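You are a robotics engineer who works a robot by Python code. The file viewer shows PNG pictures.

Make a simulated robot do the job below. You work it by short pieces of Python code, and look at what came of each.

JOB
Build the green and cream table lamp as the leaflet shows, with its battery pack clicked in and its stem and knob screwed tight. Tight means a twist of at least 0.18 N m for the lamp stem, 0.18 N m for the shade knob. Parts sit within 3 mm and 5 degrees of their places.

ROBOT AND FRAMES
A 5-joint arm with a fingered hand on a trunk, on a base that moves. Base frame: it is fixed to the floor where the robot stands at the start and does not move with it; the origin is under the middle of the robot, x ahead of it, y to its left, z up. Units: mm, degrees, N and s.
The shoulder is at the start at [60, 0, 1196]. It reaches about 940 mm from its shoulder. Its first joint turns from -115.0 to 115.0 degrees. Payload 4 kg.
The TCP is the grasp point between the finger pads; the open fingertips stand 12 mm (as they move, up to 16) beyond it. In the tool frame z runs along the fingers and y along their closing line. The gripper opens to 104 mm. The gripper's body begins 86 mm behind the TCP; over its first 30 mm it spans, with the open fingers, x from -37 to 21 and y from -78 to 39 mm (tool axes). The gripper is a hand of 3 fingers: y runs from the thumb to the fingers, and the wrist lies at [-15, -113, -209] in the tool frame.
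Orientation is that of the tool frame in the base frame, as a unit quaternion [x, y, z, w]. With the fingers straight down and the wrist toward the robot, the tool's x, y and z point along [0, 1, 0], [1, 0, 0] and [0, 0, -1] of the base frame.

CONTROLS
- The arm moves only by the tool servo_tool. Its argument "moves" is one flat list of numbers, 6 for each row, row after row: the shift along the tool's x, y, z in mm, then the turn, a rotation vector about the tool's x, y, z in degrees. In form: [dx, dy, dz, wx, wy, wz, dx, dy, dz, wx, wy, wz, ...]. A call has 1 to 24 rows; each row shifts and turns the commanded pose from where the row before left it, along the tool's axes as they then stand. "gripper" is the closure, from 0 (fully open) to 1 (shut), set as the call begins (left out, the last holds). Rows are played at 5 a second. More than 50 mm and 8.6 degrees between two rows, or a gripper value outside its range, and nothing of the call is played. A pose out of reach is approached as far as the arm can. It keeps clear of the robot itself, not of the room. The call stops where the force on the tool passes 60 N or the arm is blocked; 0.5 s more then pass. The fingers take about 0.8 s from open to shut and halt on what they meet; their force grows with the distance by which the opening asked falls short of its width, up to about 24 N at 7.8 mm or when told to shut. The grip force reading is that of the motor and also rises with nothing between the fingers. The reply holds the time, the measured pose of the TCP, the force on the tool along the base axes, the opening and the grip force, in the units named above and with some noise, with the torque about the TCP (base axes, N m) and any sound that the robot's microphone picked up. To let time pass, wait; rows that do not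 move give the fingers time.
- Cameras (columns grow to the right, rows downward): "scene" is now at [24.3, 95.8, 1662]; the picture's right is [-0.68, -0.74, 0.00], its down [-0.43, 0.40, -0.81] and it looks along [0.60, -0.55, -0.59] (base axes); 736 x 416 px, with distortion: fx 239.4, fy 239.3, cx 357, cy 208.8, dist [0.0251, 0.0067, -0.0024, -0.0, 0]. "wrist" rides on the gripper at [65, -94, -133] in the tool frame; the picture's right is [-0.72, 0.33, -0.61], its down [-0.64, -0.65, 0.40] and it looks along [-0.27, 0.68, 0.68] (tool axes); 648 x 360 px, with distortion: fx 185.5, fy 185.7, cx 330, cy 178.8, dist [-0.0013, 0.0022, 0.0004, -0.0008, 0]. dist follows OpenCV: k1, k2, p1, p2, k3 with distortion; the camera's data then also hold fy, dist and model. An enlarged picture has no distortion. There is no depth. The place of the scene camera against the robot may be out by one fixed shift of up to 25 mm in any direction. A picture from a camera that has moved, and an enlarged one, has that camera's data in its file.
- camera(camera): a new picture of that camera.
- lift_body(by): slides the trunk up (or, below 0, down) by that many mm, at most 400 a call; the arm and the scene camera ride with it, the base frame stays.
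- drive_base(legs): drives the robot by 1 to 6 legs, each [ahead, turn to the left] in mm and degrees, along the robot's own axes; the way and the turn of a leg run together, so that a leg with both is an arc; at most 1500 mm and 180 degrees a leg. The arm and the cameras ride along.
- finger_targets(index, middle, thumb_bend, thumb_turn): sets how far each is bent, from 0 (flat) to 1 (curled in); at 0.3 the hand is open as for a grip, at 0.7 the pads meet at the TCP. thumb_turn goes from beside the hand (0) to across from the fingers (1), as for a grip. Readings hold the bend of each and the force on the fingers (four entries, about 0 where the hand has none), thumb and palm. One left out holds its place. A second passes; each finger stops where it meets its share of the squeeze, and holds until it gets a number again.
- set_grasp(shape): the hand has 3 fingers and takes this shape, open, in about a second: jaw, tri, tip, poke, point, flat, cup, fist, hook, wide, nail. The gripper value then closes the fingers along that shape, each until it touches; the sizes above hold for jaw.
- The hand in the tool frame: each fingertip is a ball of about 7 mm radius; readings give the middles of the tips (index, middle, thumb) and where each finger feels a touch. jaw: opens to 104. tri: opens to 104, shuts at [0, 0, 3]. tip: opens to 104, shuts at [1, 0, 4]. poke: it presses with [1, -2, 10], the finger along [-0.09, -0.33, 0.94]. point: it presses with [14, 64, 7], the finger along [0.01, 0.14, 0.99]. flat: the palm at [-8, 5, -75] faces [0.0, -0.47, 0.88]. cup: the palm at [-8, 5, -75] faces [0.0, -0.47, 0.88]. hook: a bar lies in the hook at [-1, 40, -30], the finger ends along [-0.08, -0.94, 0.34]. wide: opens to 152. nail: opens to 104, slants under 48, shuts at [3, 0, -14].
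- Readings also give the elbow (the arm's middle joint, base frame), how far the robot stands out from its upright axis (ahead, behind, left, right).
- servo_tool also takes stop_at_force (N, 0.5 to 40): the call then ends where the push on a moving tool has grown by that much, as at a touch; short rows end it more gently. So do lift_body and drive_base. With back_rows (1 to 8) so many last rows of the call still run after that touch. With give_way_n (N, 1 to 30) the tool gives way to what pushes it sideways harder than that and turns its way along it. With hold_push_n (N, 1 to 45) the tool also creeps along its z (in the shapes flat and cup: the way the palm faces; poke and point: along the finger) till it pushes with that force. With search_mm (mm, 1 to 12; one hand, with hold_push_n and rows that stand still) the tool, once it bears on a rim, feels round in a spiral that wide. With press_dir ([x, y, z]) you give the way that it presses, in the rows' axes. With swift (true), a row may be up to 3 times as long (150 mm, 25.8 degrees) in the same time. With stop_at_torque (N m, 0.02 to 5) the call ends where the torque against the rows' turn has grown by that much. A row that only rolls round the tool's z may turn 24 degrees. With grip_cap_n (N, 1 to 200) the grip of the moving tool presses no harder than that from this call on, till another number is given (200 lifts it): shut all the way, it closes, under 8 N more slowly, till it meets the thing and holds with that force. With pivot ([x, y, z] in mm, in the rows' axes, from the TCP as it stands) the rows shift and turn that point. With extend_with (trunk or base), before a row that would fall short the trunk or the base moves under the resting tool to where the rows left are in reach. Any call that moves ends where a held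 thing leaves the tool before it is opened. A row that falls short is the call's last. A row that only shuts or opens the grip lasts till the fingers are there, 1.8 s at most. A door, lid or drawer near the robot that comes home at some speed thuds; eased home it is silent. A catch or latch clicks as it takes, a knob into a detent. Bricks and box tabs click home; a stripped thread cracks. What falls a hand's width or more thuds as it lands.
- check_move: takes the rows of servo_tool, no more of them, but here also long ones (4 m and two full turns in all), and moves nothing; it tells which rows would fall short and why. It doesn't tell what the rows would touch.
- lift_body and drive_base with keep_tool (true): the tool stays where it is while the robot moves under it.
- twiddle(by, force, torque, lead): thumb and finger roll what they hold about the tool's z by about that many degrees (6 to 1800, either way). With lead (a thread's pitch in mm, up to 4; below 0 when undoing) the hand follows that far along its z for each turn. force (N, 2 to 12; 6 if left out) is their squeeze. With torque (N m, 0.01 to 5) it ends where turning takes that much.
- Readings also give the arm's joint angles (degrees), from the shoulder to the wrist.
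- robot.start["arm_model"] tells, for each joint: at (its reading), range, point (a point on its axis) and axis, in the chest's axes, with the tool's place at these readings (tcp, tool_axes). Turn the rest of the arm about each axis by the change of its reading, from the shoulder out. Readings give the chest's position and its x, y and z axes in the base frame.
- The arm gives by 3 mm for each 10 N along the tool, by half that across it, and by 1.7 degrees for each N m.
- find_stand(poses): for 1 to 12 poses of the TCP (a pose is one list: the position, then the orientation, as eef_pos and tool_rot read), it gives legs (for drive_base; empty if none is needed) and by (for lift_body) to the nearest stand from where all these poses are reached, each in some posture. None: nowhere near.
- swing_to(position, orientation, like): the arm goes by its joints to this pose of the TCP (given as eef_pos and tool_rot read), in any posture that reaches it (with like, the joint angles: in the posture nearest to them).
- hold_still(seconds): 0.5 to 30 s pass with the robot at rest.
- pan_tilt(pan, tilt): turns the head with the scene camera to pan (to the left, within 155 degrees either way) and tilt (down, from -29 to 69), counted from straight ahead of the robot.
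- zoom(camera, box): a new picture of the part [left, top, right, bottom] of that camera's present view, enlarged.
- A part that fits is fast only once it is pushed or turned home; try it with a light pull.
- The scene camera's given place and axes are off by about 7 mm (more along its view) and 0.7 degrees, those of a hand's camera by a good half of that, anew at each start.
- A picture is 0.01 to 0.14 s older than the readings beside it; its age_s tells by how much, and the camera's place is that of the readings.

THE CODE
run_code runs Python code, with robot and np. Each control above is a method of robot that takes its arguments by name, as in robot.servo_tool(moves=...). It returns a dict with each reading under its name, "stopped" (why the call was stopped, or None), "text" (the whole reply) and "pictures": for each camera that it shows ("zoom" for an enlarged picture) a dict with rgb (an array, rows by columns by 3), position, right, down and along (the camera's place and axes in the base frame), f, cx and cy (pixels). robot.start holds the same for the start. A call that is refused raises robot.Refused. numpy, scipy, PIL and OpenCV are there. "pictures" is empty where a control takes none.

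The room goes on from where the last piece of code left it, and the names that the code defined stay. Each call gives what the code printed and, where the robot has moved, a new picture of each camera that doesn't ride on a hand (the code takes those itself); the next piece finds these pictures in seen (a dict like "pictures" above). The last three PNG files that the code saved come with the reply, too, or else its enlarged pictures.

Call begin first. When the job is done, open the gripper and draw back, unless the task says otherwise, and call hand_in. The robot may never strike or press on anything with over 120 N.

Request:
begin()

```text
The code runs in /workdir/runs/start0.
time: 0.0
eef_pos: [218.1, -350.4, 1202.9]
tool_rot: [0.982, 0.187, 0.003, 0.0]
wrist_force: [-0.3, -0.2, 0.0]
torque: [0.01, 0.0, -0.01]
width: 103.6
grip_force: 0.1
shape: jaw
bend: [0.3, 0.3, 0.3, 0.97]
finger forces: [0.0, 0.0, 0.0, 0.1, 0.0, 0.0]
fingertips: [[5.7, 58.1, 3.0], [-11.4, 58.9, 4.5], [0.4, -59.0, 1.6]]
joint angles: [68.1, -17.2, 0.0, 132.8, 0.0, 27.5, 0.5]
elbow: [37.3, 60.9, 1530.9]
trunk travel left (down, up): [-709.0, 281.0]
robot x, y, heading: [-0.6, 3.2, 0.1]
stands out: [286.0, 286.0, 326.0, 429.0]
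chest position: [-0.0, 0.0, 1197.2]
chest axes: [[1.0, 0.0, 0.0], [0.0, 1.0, 0.0], [0.0, 0.0, 1.0]]
head pan, tilt: [-42.5, 36.1]
at 0 s; pictures: scene
```

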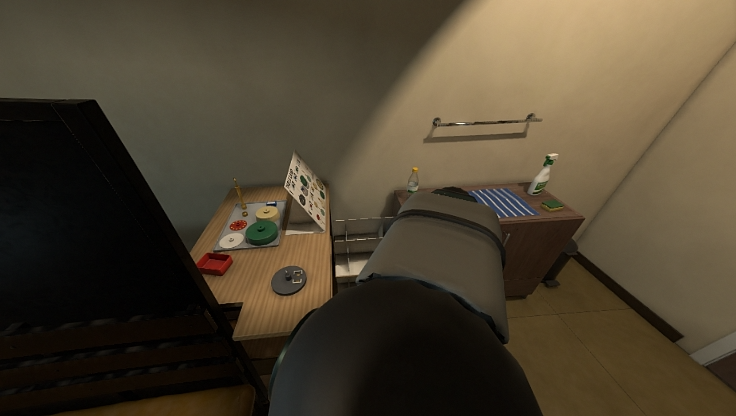

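```python
import json
from PIL import Image
print(robot.start.keys())
print(robot.start['arm_model'])
for k,v in robot.start['pictures']['scene'].items():
    if k!='rgb': print(k,v)
r=robot.zoom(camera='scene',box=[190,140,350,300])
Image.fromarray(r['pictures']['zoom']['rgb']).save('z1.png')
r=robot.zoom(camera='scene',box=[270,145,345,240])
Image.fromarray(r['pictures']['zoom']['rgb']).save('z2.png')
print(r['text'])
r=robot.camera(camera='wrist')
Image.fromarray(r['pictures']['wrist']['rgb']).save('w.png')
```

```text
dict_keys(['stopped', 'text', 'time', 'eef_pos', 'tool_rot', 'wrist_force', 'torque', 'width', 'grip_force', 'shape', 'bend', 'finger forces', 'fingertips', 'joint angles', 'elbow', 'trunk travel left (down, up)', 'robot x, y, heading', 'stands out', 'chest position', 'chest axes', 'head pan, tilt', 'pictures', 'arm_model'])
{'at': [68.1, -17.24, 0.0, 132.77, -0.01, 27.47, 0.54], 'range': [[-112.0, 112.0], [-18.0, 155.0], [0.0, 0.0], [2.0, 147.0], [0.0, 0.0], [-115.0, 115.0], [-172.0, 172.0]], 'point': [[60.0, 0.0, -99.9], [60.0, 0.0, 0.1], [48.8, 27.9, 97.3], [35.8, 60.2, 335.3], [80.0, -49.8, 320.1], [161.2, -251.7, 216.1], [176.9, -290.8, 160.2]], 'axis': [[0.0, 0.0, -1.0], [0.9278, 0.3731, 0.0], [0.0, 0.0, 0.0], [0.9278, 0.3731, 0.0], [0.0, 0.0, 0.0], [0.9278, 0.3731, 0.0], [0.2245, -0.5583, -0.7987]], 'slides': [False, False, False, False, False, False, False], 'tcp': [217.9, -351.3, 7.0], 'tool_axes': [[0.9306, 0.366, 0.0057], [0.366, -0.9306, -0.0001], [0.0053, 0.0022, -1.0]]}
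position [  24.3   95.8 1662. ]
right [-0.6752 -0.7377  0.    ]
down [-0.4342  0.3974 -0.8084]
along [ 0.5963 -0.5458 -0.5886]
f 239.4
cx 357.0
cy 208.8
fy 239.3
dist [ 0.0251  0.0067 -0.0024 -0.      0.    ]
model radial
age_s 0.088
4.39 times; it has an f, cx and cy of its own
at 0 s; pictures: z1.png, z2.png, w.png
```

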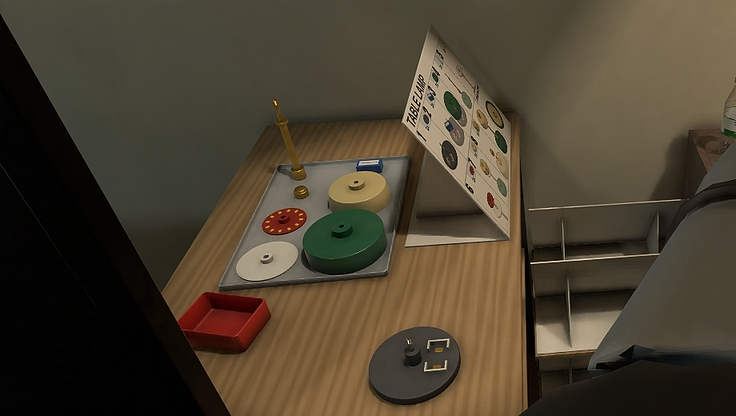

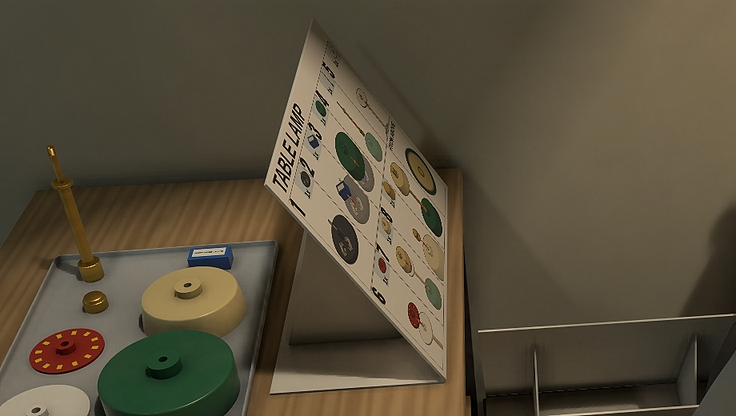

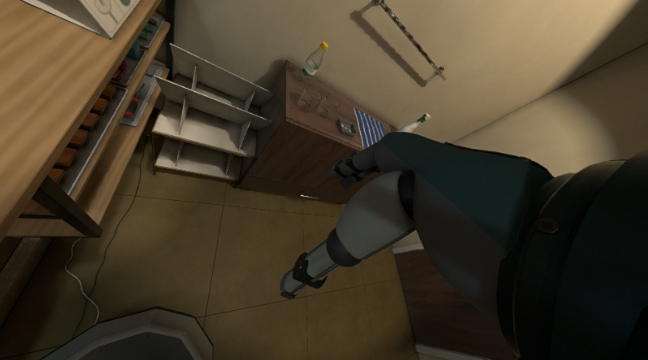

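```python
import cv2
def save(p,name): Image.fromarray(p['rgb']).save(name)
ims=[]
for pan,tilt in [(0,45),(45,40),(-90,40)]:
    r=robot.pan_tilt(pan=pan,tilt=tilt)
    p=robot.camera(camera='scene')['pictures']['scene']
    save(p,f's{pan}.png')
    print({k:v for k,v in p.items() if k!='rgb'})
robot.pan_tilt(pan=-10,tilt=45)
```

```text
{'position': array([  44.7,  172.9, 1644.7]), 'right': array([-4.e-04, -1.e+00,  0.e+00]), 'down': array([-7.083e-01,  2.000e-04, -7.059e-01]), 'along': array([ 7.059e-01, -3.000e-04, -7.083e-01]), 'f': 239.4, 'cx': 357.0, 'cy': 208.8, 'fy': 239.3, 'dist': array([ 0.0251,  0.0067, -0.0024, -0.    ,  0.    ]), 'model': 'radial', 'age_s': 0.083}
{'position': array([  18.1,  251.1, 1654.4]), 'right': array([ 0.7074, -0.7068,  0.    ]), 'down': array([-0.4538, -0.4543, -0.7666]), 'along': array([ 0.5418,  0.5423, -0.6421]), 'f': 239.4, 'cx': 357.0, 'cy': 208.8, 'fy': 239.3, 'dist': array([ 0.0251,  0.0067, -0.0024, -0.    ,  0.    ]), 'model': 'radial', 'age_s': 0.074}
{'position': array([ -59.9,   62.4, 1654.4]), 'right': array([-1.e+00, -7.e-04,  0.e+00]), 'down': array([-4.000e-04,  6.420e-01, -7.667e-01]), 'along': array([ 5.000e-04, -7.667e-01, -6.420e-01]), 'f': 239.4, 'cx': 357.0, 'cy': 208.8, 'fy': 239.3, 'dist': array([ 0.0251,  0.0067, -0.0024, -0.    ,  0.    ]), 'model': 'radial', 'age_s': 0.084}
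at 8 s; pictures: scene, s0.png, s45.png, s-90.png
```

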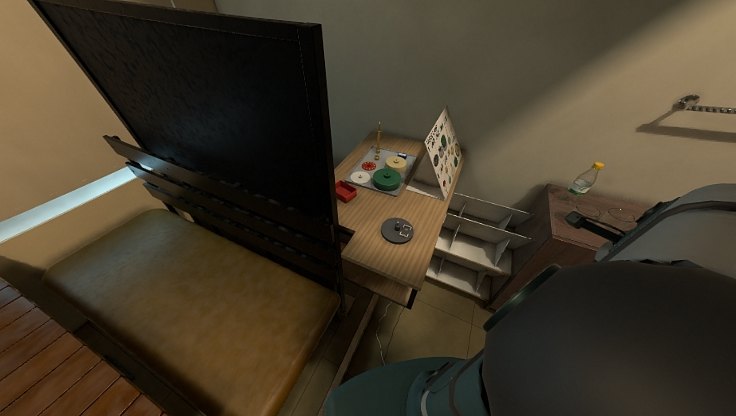

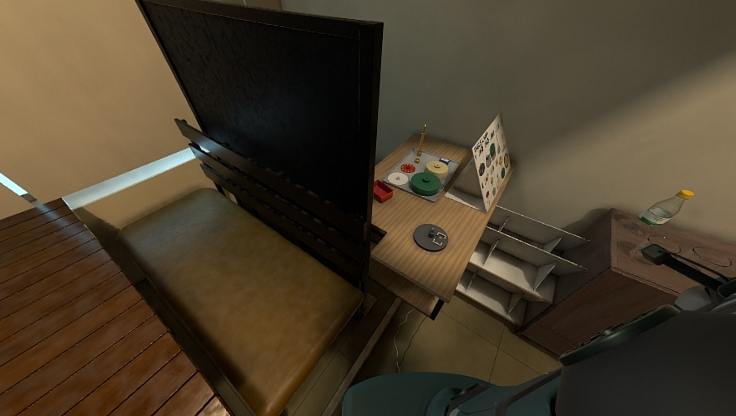

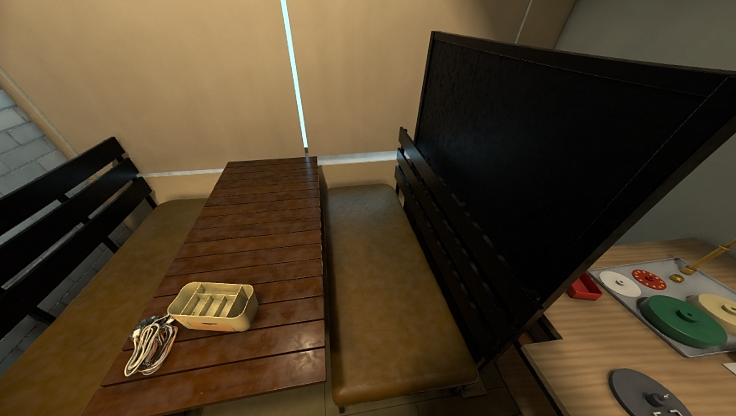

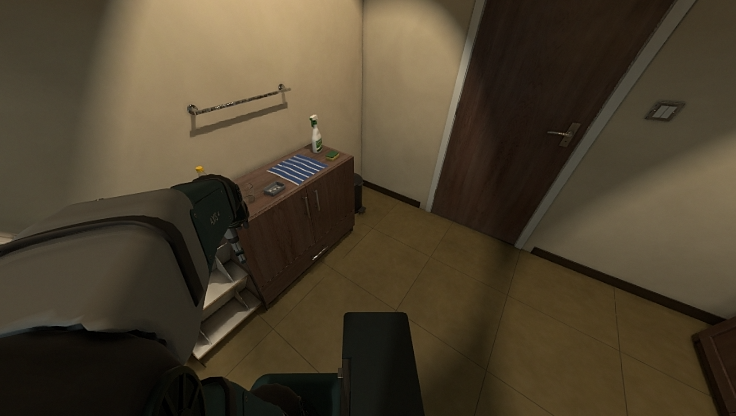

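```python
from scipy.spatial.transform import Rotation as Rot
np.set_printoptions(precision=1,suppress=True,linewidth=150)
def Kd(p):
    K=np.array([[p['f'],0,p['cx']],[0,p.get('fy',p['f']),p['cy']],[0,0,1.]])
    d=np.array(p.get('dist',np.zeros(5)),float)
    return K,d
def Rc(p): return np.array([p['right'],p['down'],p['along']],float).T
def ray(p,u,v):
    K,d=Kd(p)
    x=cv2.undistortPoints(np.array([[[u,v]]],float),K,d)[0,0]
    w=Rc(p)@np.array([x[0],x[1],1.]); return np.array(p['position'],float),w/np.linalg.norm(w)
def proj(p,X):
    K,d=Kd(p); X=np.atleast_2d(np.array(X,float))
    c=(X-p['position'])@Rc(p)
    return cv2.projectPoints(c,np.zeros(3),np.zeros(3),K,d)[0][:,0]
def onz(p,u,v,z):
    o,w=ray(p,u,v); return o+w*(z-o[2])/w[2]
def tri(obs):
    A=np.zeros((3,3));b=np.zeros(3);rs=[]
    for p,u,v in obs:
        o,w=ray(p,u,v);M=np.eye(3)-np.outer(w,w);A+=M;b+=M@o;rs.append((o,M))
    X=np.linalg.solve(A,b); return X,[round(float(np.linalg.norm(M@(X-o))),1) for o,M in rs]
def zoom(cam,box,name=None):
    p=robot.zoom(camera=cam,box=[float(b) for b in box])['pictures']['zoom']
    if name: save(p,name)
    return p
def cam(c,name=None):
    p=robot.camera(camera=c)['pictures'][c]
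    if name: save(p,name)
    return p
def zoomat(c,X,half,name=None):
    p=cam(c); u,v=proj(p,X)[0]; H,W=p['rgb'].shape[:2]
    hw=half; hh=half*H/W
    u=np.clip(u,hw,W-hw); v=np.clip(v,hh,H-hh)
    return zoom(c,[u-hw,v-hh,u+hw,v+hh],name)
robot.pan_tilt(pan=35,tilt=45)
s=cam('scene'); 
X=[700,0,800]
A=zoomat('scene',X,150,'a.png')
robot.pan_tilt(pan=-50,tilt=45)
B=zoomat('scene',X,150,'b.png')
print({k:v for k,v in A.items() if k!='rgb'})
print({k:v for k,v in B.items() if k!='rgb'})
```

```text
{'position': array([  25.9,  233.1, 1645. ]), 'right': array([ 0.6, -0.8,  0. ]), 'down': array([-0.6, -0.4, -0.7]), 'along': array([ 0.6,  0.4, -0.7]), 'f': 592.2, 'cx': -1.3, 'cy': 7.2, 'age_s': 0.078}
{'position': array([   7.5,   92.7, 1645. ]), 'right': array([-0.8, -0.6,  0. ]), 'down': array([-0.5,  0.5, -0.7]), 'along': array([ 0.5, -0.5, -0.7]), 'f': 590.0, 'cx': 645.8, 'cy': 65.4, 'age_s': 0.074}
at 11 s; pictures: scene, a.png, b.png
```

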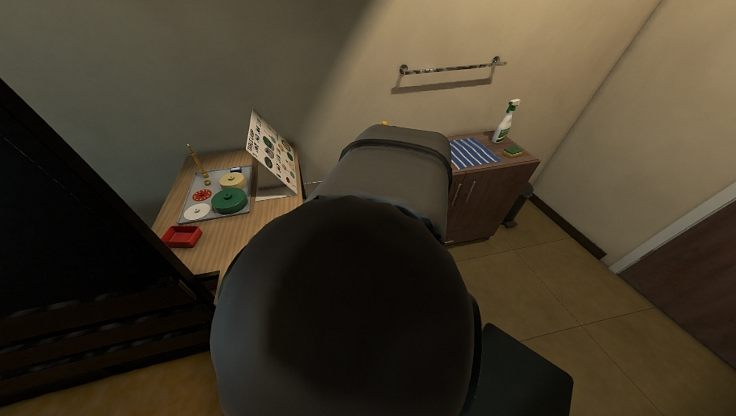

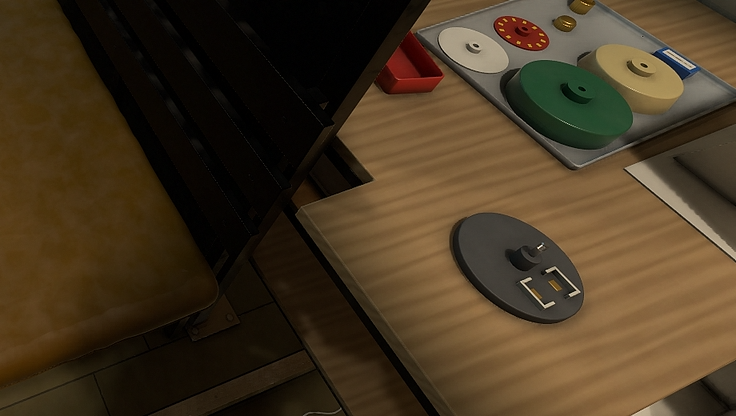

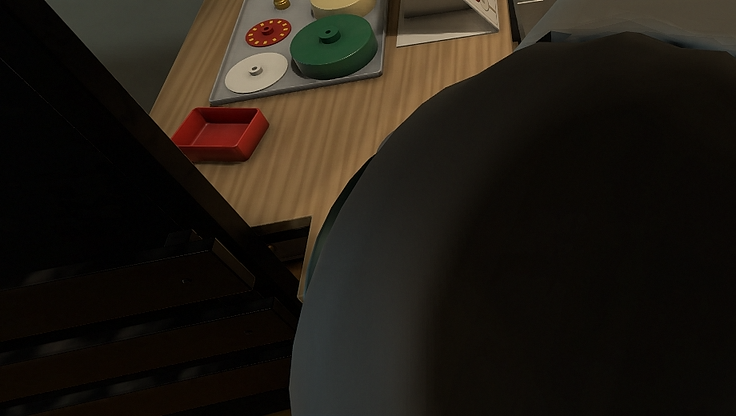

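```python
print(tri([(A,581,88),(B,329,33)]))
print(tri([(A,475,45),(B,255,69)]))
print(tri([(A,373,180),(B,311,216)]))
print(tri([(A,297,208),(B,299,299)]))
print(tri([(A,574,168),(B,380,74)]))
print(tri([(A,624,168),(B,397,46)]))
def ortho(p,z,x0,x1,y0,y1,res=1.0,grid=100,name=None):
    # up = +x, left=+y
    xs=np.arange(x1,x0,-res); ys=np.arange(y1,y0,-res)
    XX,YY=np.meshgrid(xs,ys,indexing='ij')
    P=np.stack([XX.ravel(),YY.ravel(),np.full(XX.size,z)],1)
    c=(P-p['position'])@Rc(p); K,d=Kd(p)
    x=c[:,0]/c[:,2];y=c[:,1]/c[:,2];r2=x*x+y*y
    k=1+d[0]*r2+d[1]*r2**2+d[4]*r2**3
    xd=x*k+2*d[2]*x*y+d[3]*(r2+2*x*x); yd=y*k+d[2]*(r2+2*y*y)+2*d[3]*x*y
    u=(K[0,0]*xd+K[0,2]); v=(K[1,1]*yd+K[1,2]); u[c[:,2]<1]=-10
    im=cv2.remap(p['rgb'],u.reshape(XX.shape).astype(np.float32),v.reshape(XX.shape).astype(np.float32),cv2.INTER_CUBIC)
    if grid:
        ov=im.copy()
        for x in np.arange(np.ceil(x0/grid)*grid,x1,grid):
            i=int(round((x1-x)/res)); cv2.line(ov,(0,i),(im.shape[1],i),(0,255,255),1)
        for y in np.arange(np.ceil(y0/grid)*grid,y1,grid):
            j=int(round((y1-y)/res)); cv2.line(ov,(j,0),(j,im.shape[0]),(0,255,255),1)
        im=cv2.addWeighted(im,0.75,ov,0.25,0)
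        for x in np.arange(np.ceil(x0/grid)*grid,x1,grid):
            cv2.putText(im,str(int(x)),(0,int((x1-x)/res)),0,0.35,(255,255,0),1)
        for y in np.arange(np.ceil(y0/grid)*grid,y1,grid):
            cv2.putText(im,str(int(y)),(int((y1-y)/res),10),0,0.35,(255,255,0),1)
    if name: Image.fromarray(im).save(name)
    return im
robot.pan_tilt(pan=-5,tilt=50)
S=cam('scene')
```

```text
(array([ 853.9, -121.3, 1016. ]), [3.8, 3.8])
(array([911.1, -12.9, 979.3]), [2.7, 2.7])
(array([596.9,  63.3, 970.3]), [0.6, 0.6])
(array([516.3, 128.1, 954.1]), [0.6, 0.6])
(array([ 741.5, -132.6,  985.6]), [2.4, 2.4])
(array([ 794.4, -192.7,  970.5]), [2.3, 2.3])
at 13 s; pictures: scene
```

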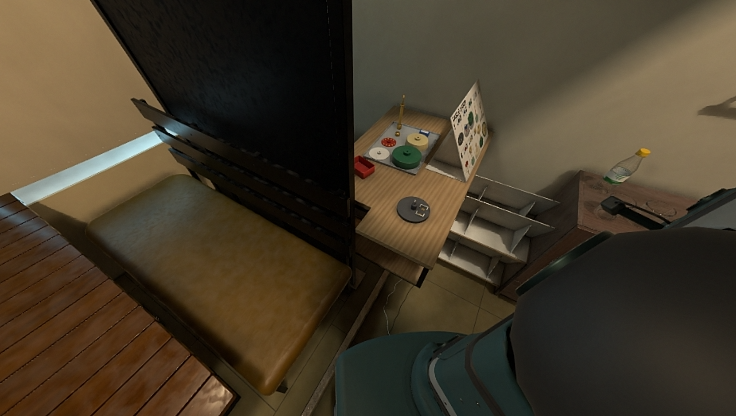

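```python
Z=zoom('scene',[300,70,560,290],'z.png')
ortho(Z,965,200,1400,-600,400,res=1.4,name='o1.png')
ortho(S,0,-300,2000,-1500,1000,res=3,grid=250,name='o2.png');
```

```text
at 13 s; pictures: z.png, o1.png, o2.png
```

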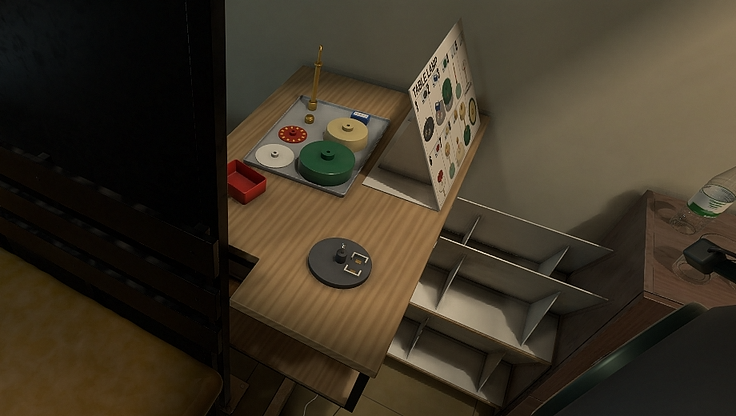

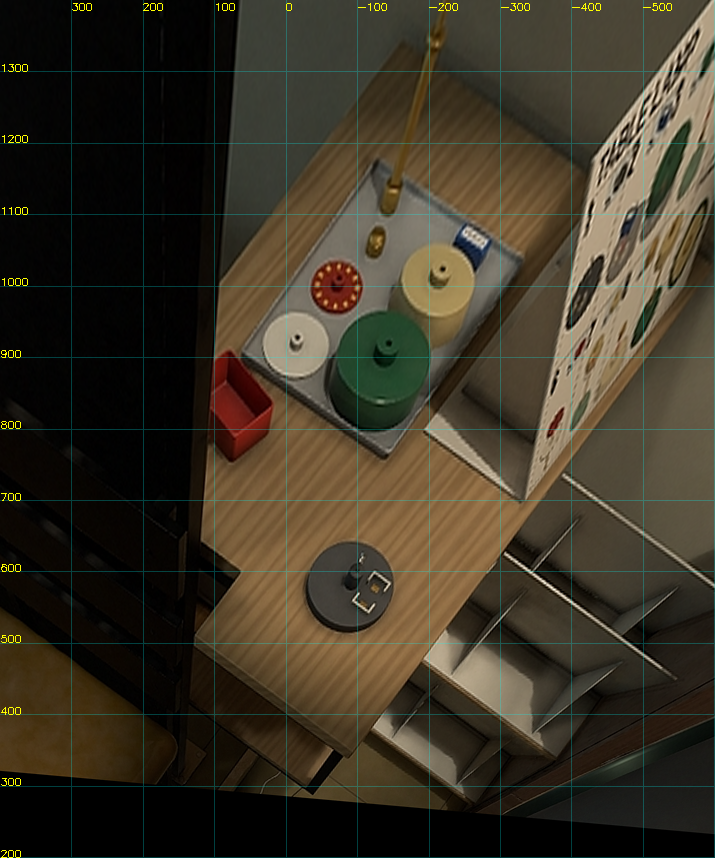

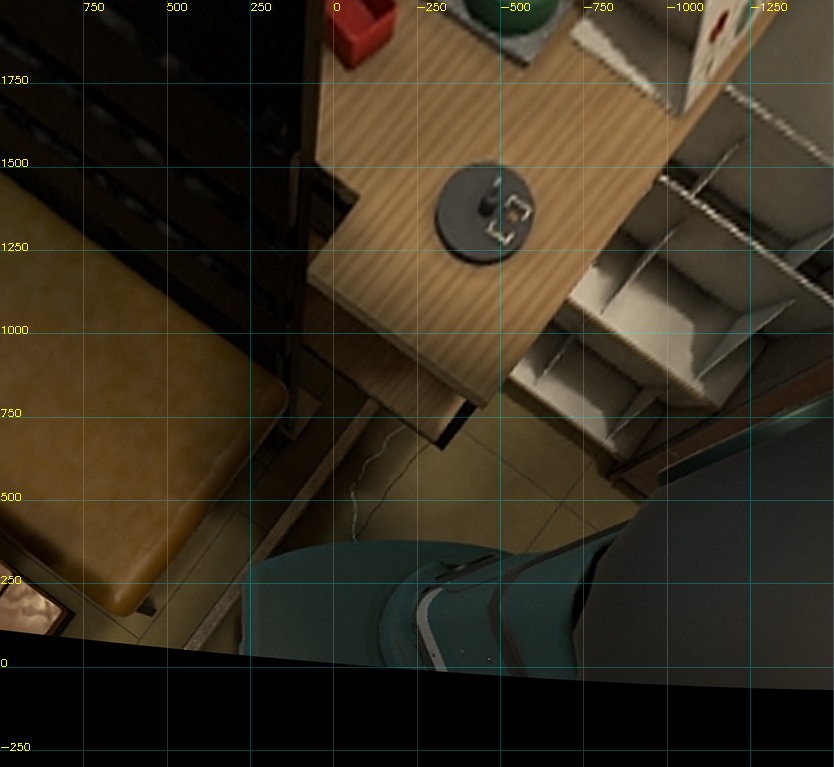

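```python
views=[S]
for pan,tilt in [(-100,60),(-150,55),(120,55)]:
    robot.pan_tilt(pan=pan,tilt=tilt)
    views.append(cam('scene'))
ortho(views[1],0,-900,1300,-1800,500,res=3,grid=250,name='o1.png')
ortho(views[2],0,-1500,700,-1500,800,res=3,grid=250,name='o2.png')
save(views[3],'s.png')
robot.pan_tilt(pan=-20,tilt=55);
```

```text
at 23 s; pictures: scene, o1.png, o2.png, s.png
```

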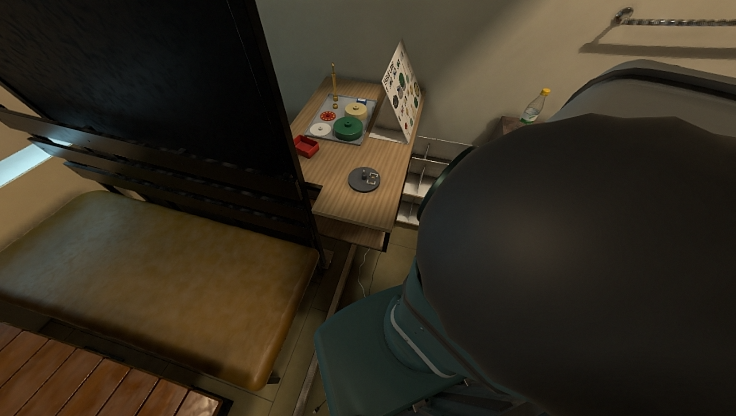

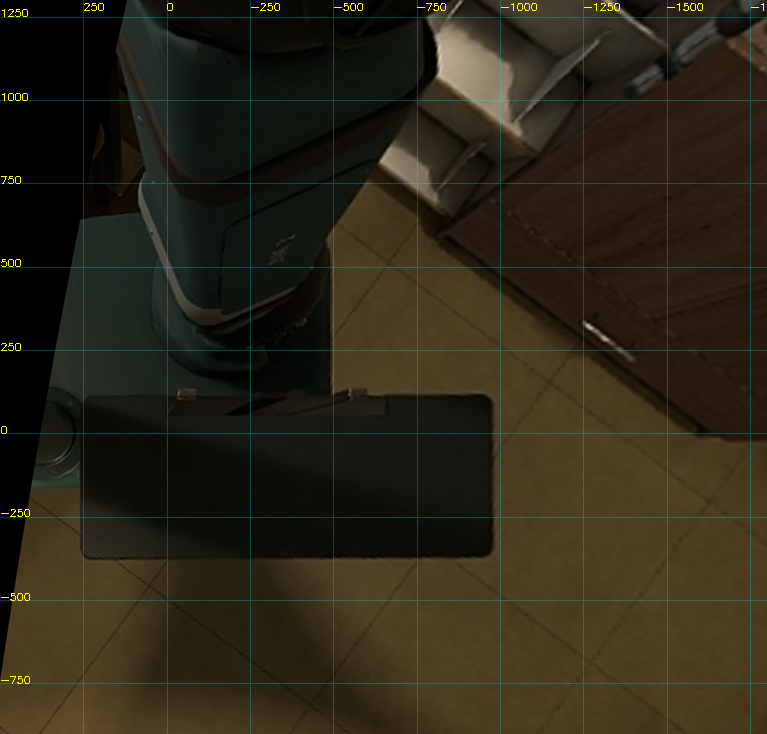

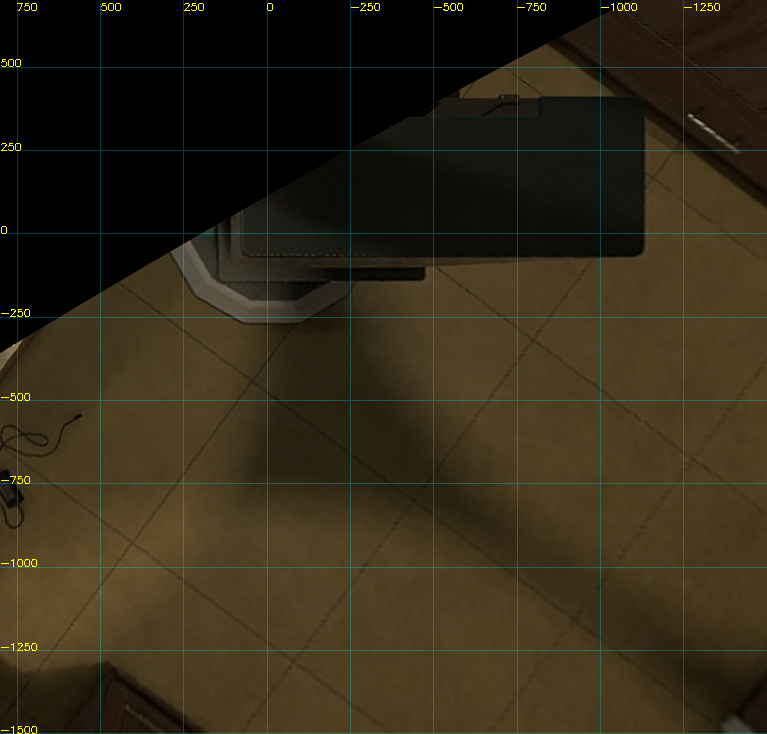

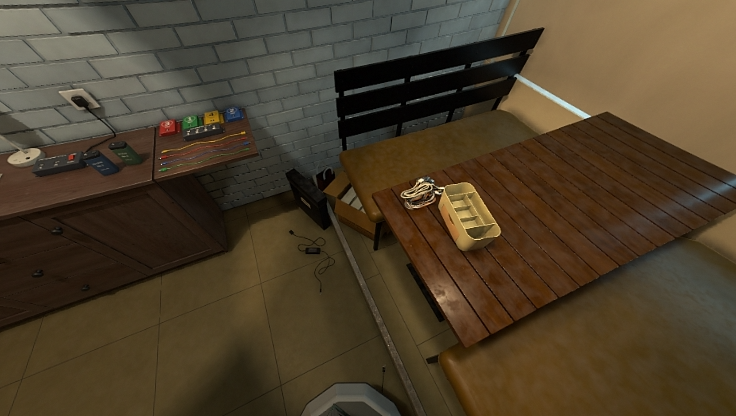

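```python
TH=np.radians(-36.5); U=np.array([np.cos(TH),np.sin(TH)]); V=np.array([-np.sin(TH),np.cos(TH)])
def uv(X): X=np.array(X,float); return np.array([X[:2]@U,X[:2]@V]+list(X[2:]))
def xy(u,v,z=None):
    q=u*U+v*V
    return q if z is None else np.array([q[0],q[1],z])
def wrap(a): return (a+180)%360-180
def st(): return robot.hold_still(seconds=0.5)
def brief(r,keys=('stopped','eef_pos','tool_rot','wrist_force','torque','width','grip_force','joint angles','robot x, y, heading','chest position')):
    print(' | '.join(f"{k}: {r.get(k)}" for k in keys))
r=robot.drive_base(legs=[[0,-110],[400,0]]); brief(r)
r=robot.drive_base(legs=[[0,73.5],[380,0],[0,70]]); print(r['text'])
print(uv(r['chest position']))
robot.pan_tilt(pan=-20,tilt=40);
```

```text
stopped: None | eef_pos: [-537.8, -460.9, 1202.0] | tool_rot: [0.719, -0.695, 0.002, 0.002] | wrist_force: [-0.7, 0.6, 0.2] | torque: [0.01, 0.01, 0.02] | width: 103.6 | grip_force: 0.1 | joint angles: [68.1, -17.3, 0.0, 132.8, 0.0, 27.5, 0.5] | robot x, y, heading: [-133.9, -372.5, -109.6] | chest position: [-133.2, -373.8, 1195.2]
time: 38.8
eef_pos: [543.5, -771.6, 1203.1]
tool_rot: [0.889, 0.457, 0.002, -0.002]
wrist_force: [0.8, 0.3, -0.4]
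torque: [0.01, 0.02, 0.05]
width: 103.6
grip_force: 0.1
shape: jaw
bend: [0.3, 0.3, 0.3, 0.97]
finger forces: [0.0, 0.0, 0.0, 0.0, 0.0, 0.0]
fingertips: [[5.7, 58.1, 3.0], [-11.4, 58.9, 4.5], [0.4, -59.0, 1.6]]
joint angles: [68.1, -17.2, 0.0, 132.8, 0.0, 27.5, 0.5]
elbow: [165.2, -525.3, 1530.3]
trunk travel left (down, up): [-709.0, 281.0]
robot x, y, heading: [168.7, -595.8, 32.8]
stands out: [286.0, 286.0, 326.0, 429.0]
chest position: [168.8, -595.8, 1195.1]
chest axes: [[0.8388, 0.5445, 0.0], [-0.5445, 0.8388, 0.0], [0.0, 0.0, 1.0]]
head pan, tilt: [-20.1, 55.0]
[ 490.1 -378.5 1195.1]
at 40 s; pictures: scene
```

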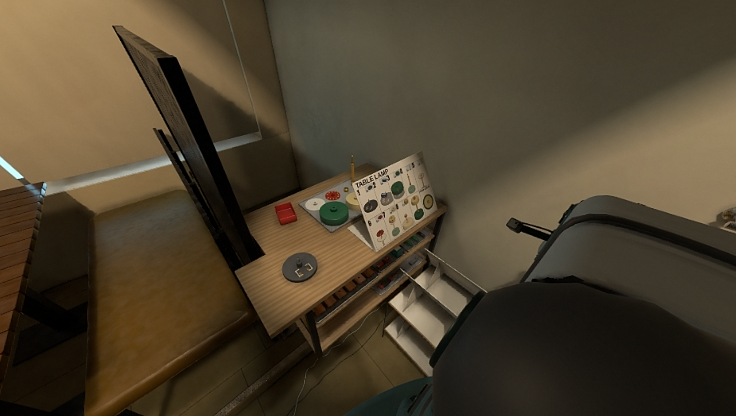

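```python
S2=cam('scene')
L=zoom('scene',[335,145,455,255],'l.png')
Z2=zoom('scene',[230,140,460,340],'z.png')
```

```text
at 40 s; pictures: l.png, z.png
```

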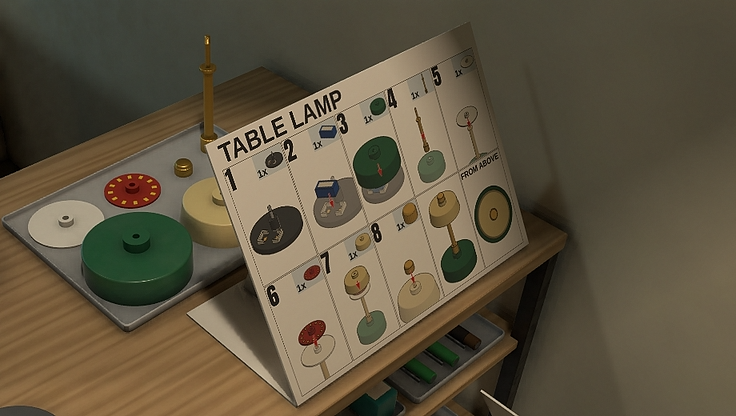

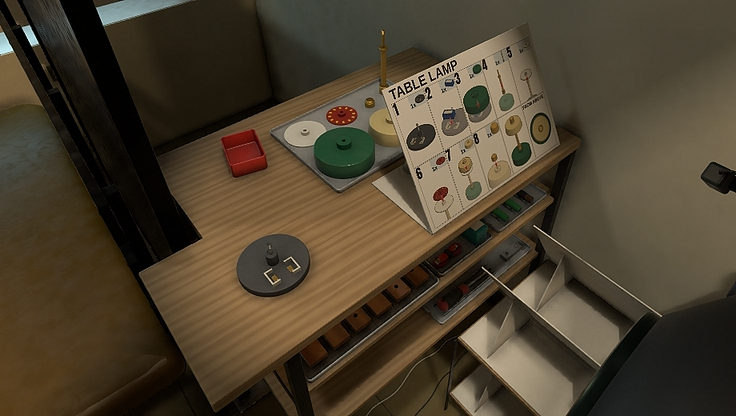

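```python
pts={'white':((275,153),(304,131)),'green':((328,154),(344,141)),'red':((292,132),(342,114)),'tabNR':((376,375),(214,407)),'tabNL':((230,299),(139,272)),'notch':((260,259),(202,238)),
'tray':((343,195),(338,191)),'lBL':((439,211),(432,234)),'lback':((362,183),(372,182)),'lTL':((409,89),(382,90)),'lTR':((458,19),(527,22)),'lBR':((481,122),(560,145)),'stemtop':((322,42),(383,29)),'stud':((343,244),(270,245)),'knob':((310,117),(369,100))}
P={}
for k,(a,b) in pts.items():
    X,e=tri([(Z,*a),(Z2,*b)]); P[k]=X; print(k,X,uv(X),e)
```

```text
white [1016.5  -35.5  894. ] [838.2 576.1 894. ] [1.4, 1.4]
green [ 957. -158.  930.] [863.2 442.2 930. ] [1.0, 1.0]
red [1118.8  -99.8  883.6] [958.8 585.3 883.6] [2.7, 2.7]
tabNR [ 385.6 -126.9  871.4] [385.5 127.4 871.4] [0.4, 0.4]
tabNL [570.5 121.9 878.5] [386.1 437.3 878.5] [0.5, 0.5]
notch [668.7  48.2 879.8] [508.8 436.5 879.8] [1.0, 1.0]
tray [ 844.3 -176.6  888.8] [783.7 360.2 888.8] [1.6, 1.6]
lBL [ 776.2 -391.9  883.1] [857.1 146.7 883.1] [0.9, 0.9]
lback [ 893.6 -238.8  881. ] [860.3 339.6 881. ] [0.9, 0.9]
lTL [ 869.2 -271.1 1146. ] [ 860.   299.1 1146. ] [1.7, 1.7]
lTR [1217.3 -523.7 1135.8] [1290.1  303.1 1135.8] [1.8, 1.8]
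lBR [1112.8 -645.3  887.2] [1278.3  143.2  887.2] [3.6, 3.6]
stemtop [1238.9 -182.1 1075. ] [1104.3  590.6 1075. ] [3.7, 3.7]
stud [ 641.7 -117.1  939.6] [585.5 287.5 939.6] [2.4, 2.4]
knob [1170.  -158.9  898.6] [1035.   568.2  898.6] [0.0, 0.0]
at 40 s; pictures: none, as the robot has not moved
```

```python
r=robot.drive_base(legs=[[150,0]]); brief(r); print(uv(r['chest position']))
r=robot.lift_body(by=-200); brief(r)
robot.pan_tilt(pan=-25,tilt=30)
def rectify(p,TL,TR,BL,w,h,name=None,sub=(0,1,0,1)):
    a=np.linspace(sub[0],sub[1],w); b=np.linspace(sub[2],sub[3],h)
    AA,BB=np.meshgrid(a,b)
    X=TL+AA.ravel()[:,None]*(TR-TL)+BB.ravel()[:,None]*(BL-TL)
    c=(X-p['position'])@Rc(p)
    u=p['f']*c[:,0]/c[:,2]+p['cx']; v=p['f']*c[:,1]/c[:,2]+p['cy']
    im=cv2.remap(p['rgb'],u.reshape(h,w).astype(np.float32),v.reshape(h,w).astype(np.float32),cv2.INTER_CUBIC)
    if name: Image.fromarray(im).save(name)
    return im
C=(P['lTL']+P['lBR'])/2
L=zoomat('scene',C,125,'l.png')
im=rectify(L,P['lTL'],P['lTR'],P['lBL'],1100,790,sub=(-.03,1.03,-.03,1.03))
Image.fromarray(np.clip(im*1.5,0,255).astype(np.uint8)).save('lr.png')
```

```text
stopped: None | eef_pos: [672.3, -688.9, 1202.0] | tool_rot: [0.889, 0.457, 0.003, -0.001] | wrist_force: [0.2, -0.1, -0.1] | torque: [-0.03, 0.03, -0.01] | width: 103.6 | grip_force: 0.1 | joint angles: [68.1, -17.2, 0.0, 132.8, 0.0, 27.5, 0.5] | robot x, y, heading: [293.3, -513.1, 32.8] | chest position: [297.1, -511.8, 1196.2]
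[ 543.3 -234.7 1196.2]
stopped: None | eef_pos: [670.4, -688.4, 1003.8] | tool_rot: [0.889, 0.457, 0.003, -0.001] | wrist_force: [0.4, 0.1, 0.2] | torque: [-0.03, 0.01, -0.01] | width: 103.6 | grip_force: 0.0 | joint angles: [68.1, -17.2, 0.0, 132.9, 0.0, 27.3, 0.5] | robot x, y, heading: [293.2, -513.1, 32.8] | chest position: [297.6, -512.6, 998.3]
at 46 s; pictures: scene, l.png, lr.png
```

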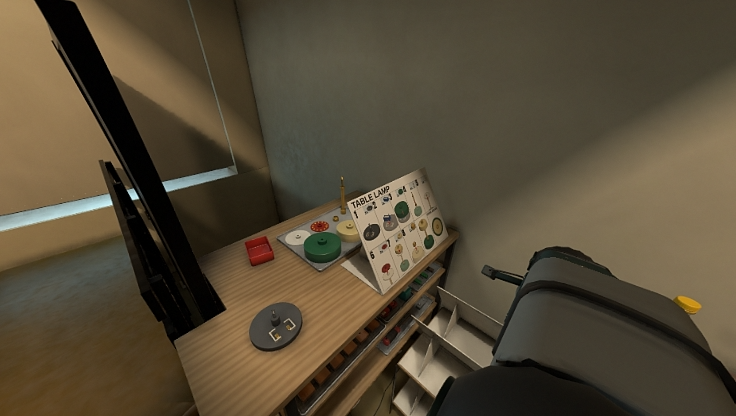

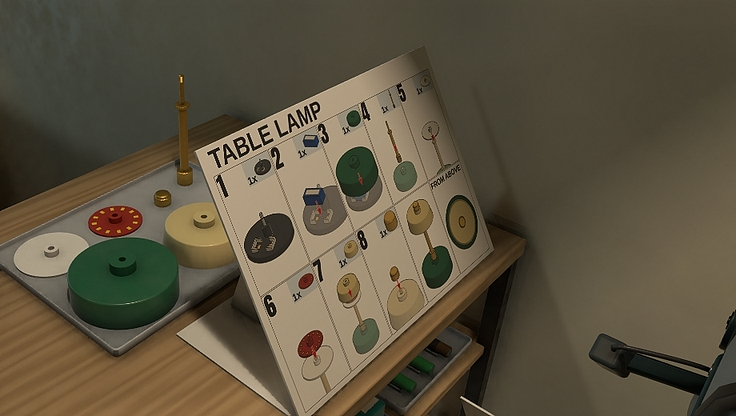

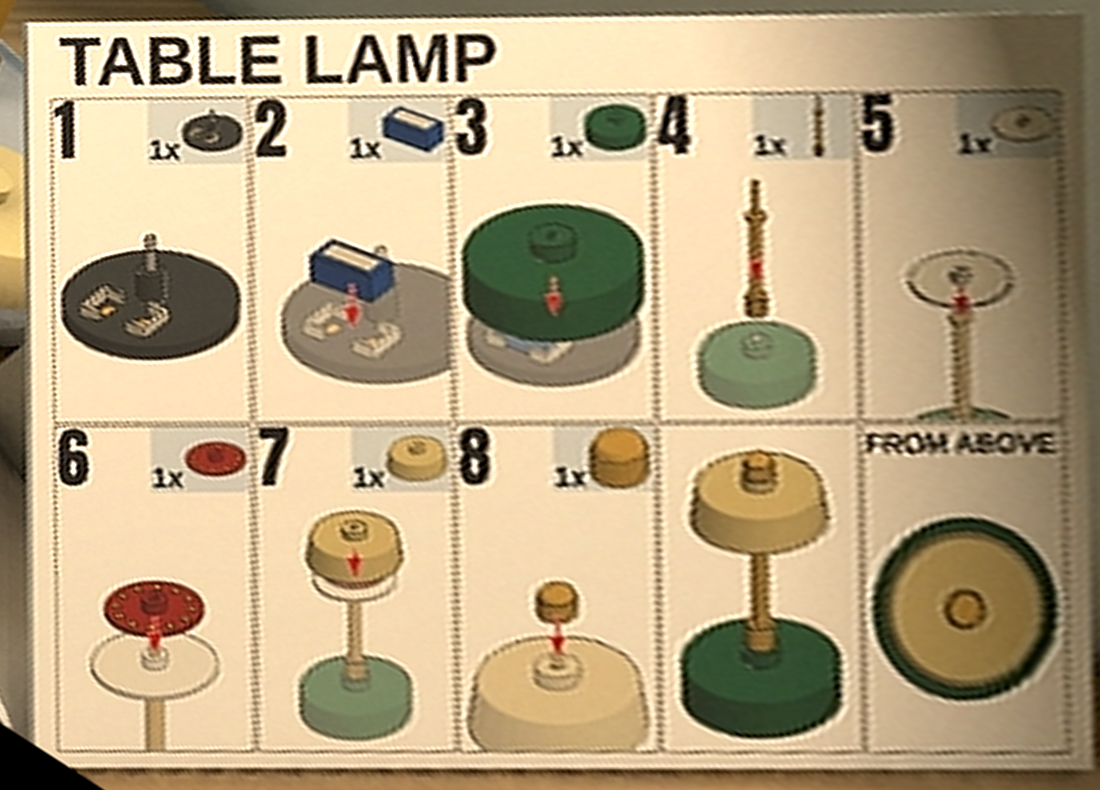

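```python
TL,TR,BL=P['lTL'],P['lTR'],P['lBL']
C=TL+0.25*(TR-TL)+0.33*(BL-TL)
L=zoomat('scene',C,55)
im=rectify(L,TL,TR,BL,1200,800,sub=(-.02,.62,.03,.58))
Image.fromarray(np.clip(im*1.5,0,255).astype(np.uint8)).save('lr.png')
def bright(p,name,g=1.5,scale=1):
    im=p['rgb'] if isinstance(p,dict) else p
    im=(255*np.clip((im/255.)**0.85*g,0,1)).astype(np.uint8)
    if scale!=1: im=cv2.resize(im,None,fx=scale,fy=scale,interpolation=cv2.INTER_CUBIC)
    Image.fromarray(im).save(name)
B1=zoomat('scene',P['stud']-[0,0,30],58); bright(B1,'b.png',1.3,1.5)
T1=zoomat('scene',P['red']+[0,0,50],75); bright(T1,'t.png',1.3,1.5)
```

```text
at 46 s; pictures: lr.png, b.png, t.png
```

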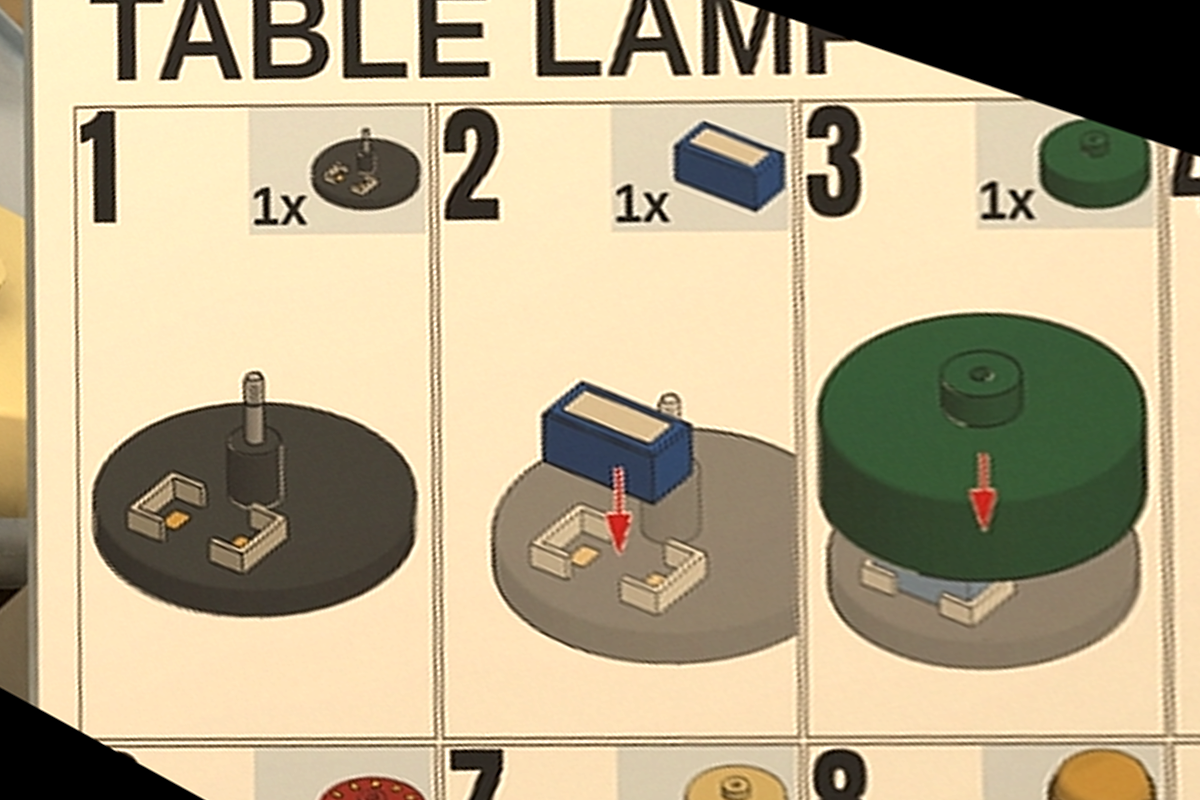

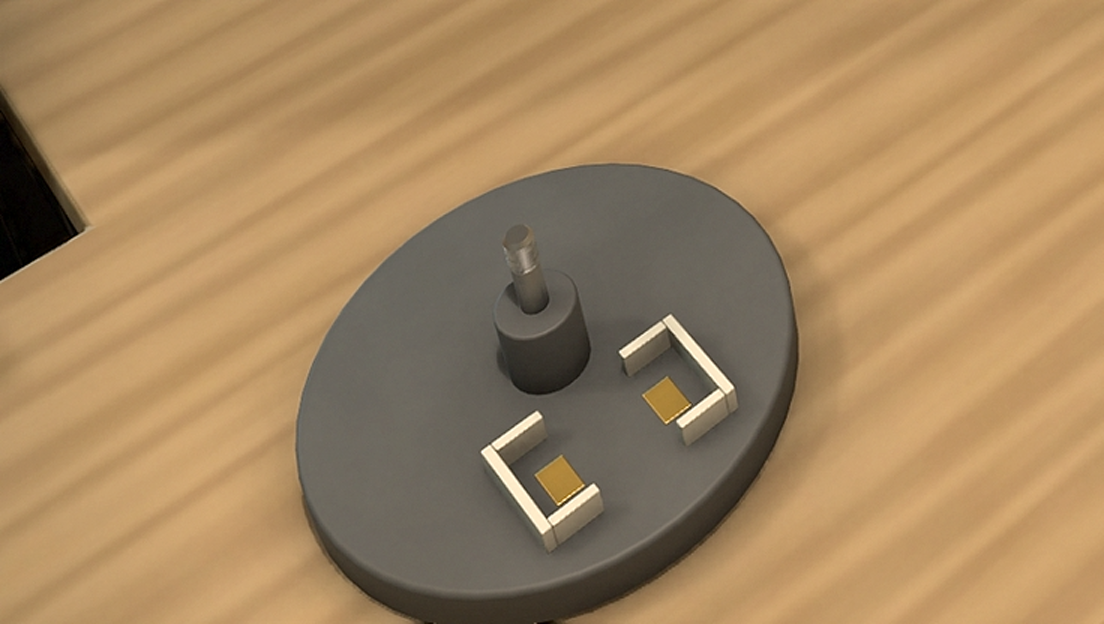

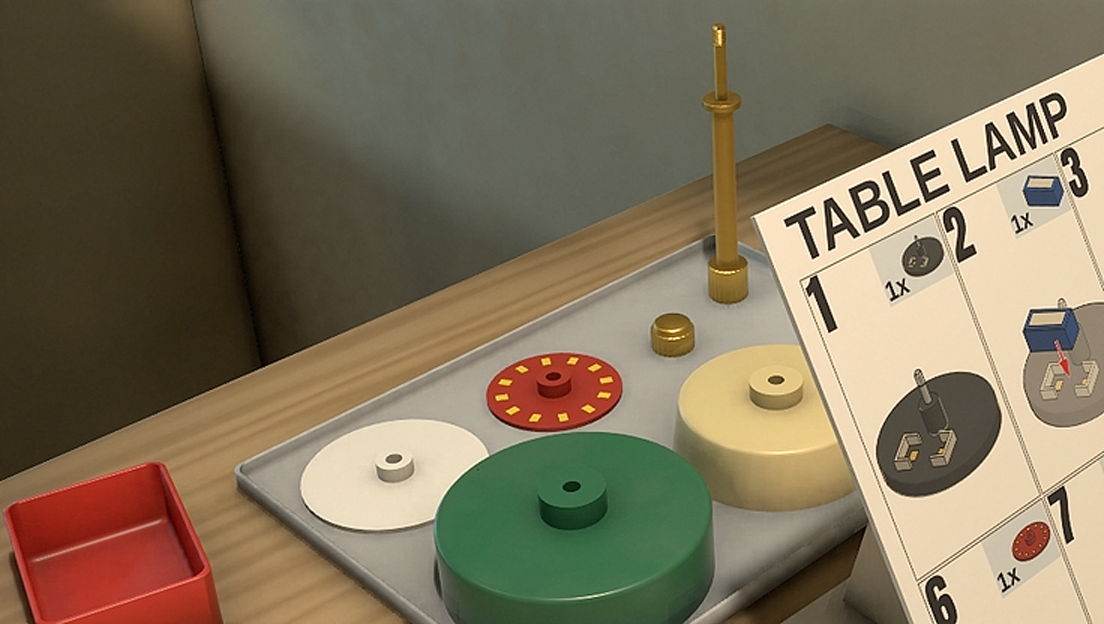

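```python
AM=robot.start['arm_model']
def fk(q):
    # chest frame; returns joint points, tcp, R
    pts=np.array(AM['point'],float); ax=np.array(AM['axis'],float); t=np.array(AM['tcp'],float); R=np.array(AM['tool_axes'],float).T
    for i in [0,1,3,5,6]:
        a=ax[i]/np.linalg.norm(ax[i]); M=Rot.from_rotvec(a*np.radians(q[i]-AM['at'][i])).as_matrix(); o=pts[i].copy()
        pts[i+1:]=(pts[i+1:]-o)@M.T+o; ax[i+1:]=ax[i+1:]@M.T; t=M@(t-o)+o; R=M@R
    return pts,t,R
pts_,t_,R_=fk([0,0,0,0,0,0,0]); print(pts_,t_,R_.round(3).tolist())
print(R_.T@(pts_[5]-t_))
robot.pan_tilt(pan=10,tilt=62)
cam('scene','s1.png')
r=robot.lift_body(by=-150); brief(r)
robot.pan_tilt(pan=10,tilt=55)
S3=cam('scene'); bright(S3,'s2.png',1.8,1.5)
W=cam('wrist'); bright(W,'w.png',1.8,1.5)
```

```text
[[ 60.    0.  -99.9]
 [ 60.    0.    0.1]
 [ 60.1   0.  101.8]
 [ 97.4   0.  339.5]
 [ 60.   -0.  453. ]
 [ 60.1  -0.  694.2]
 [ 60.   -0.  764.2]] [ 95.3  15.1 929.5] [[-0.0, -0.799, 0.602], [1.0, -0.0, 0.0], [0.0, 0.602, 0.799]]
[ -15.1 -113.5 -209.2]
stopped: None | eef_pos: [670.3, -689.6, 853.1] | tool_rot: [0.889, 0.457, 0.003, -0.001] | wrist_force: [0.2, 0.6, -0.4] | torque: [-0.01, 0.0, 0.0] | width: 103.6 | grip_force: 0.1 | joint angles: [68.1, -17.3, 0.0, 132.8, 0.0, 27.5, 0.6] | robot x, y, heading: [293.2, -513.1, 32.8] | chest position: [296.9, -512.6, 846.1]
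at 51 s; pictures: scene, s1.png, s2.png, w.png
```

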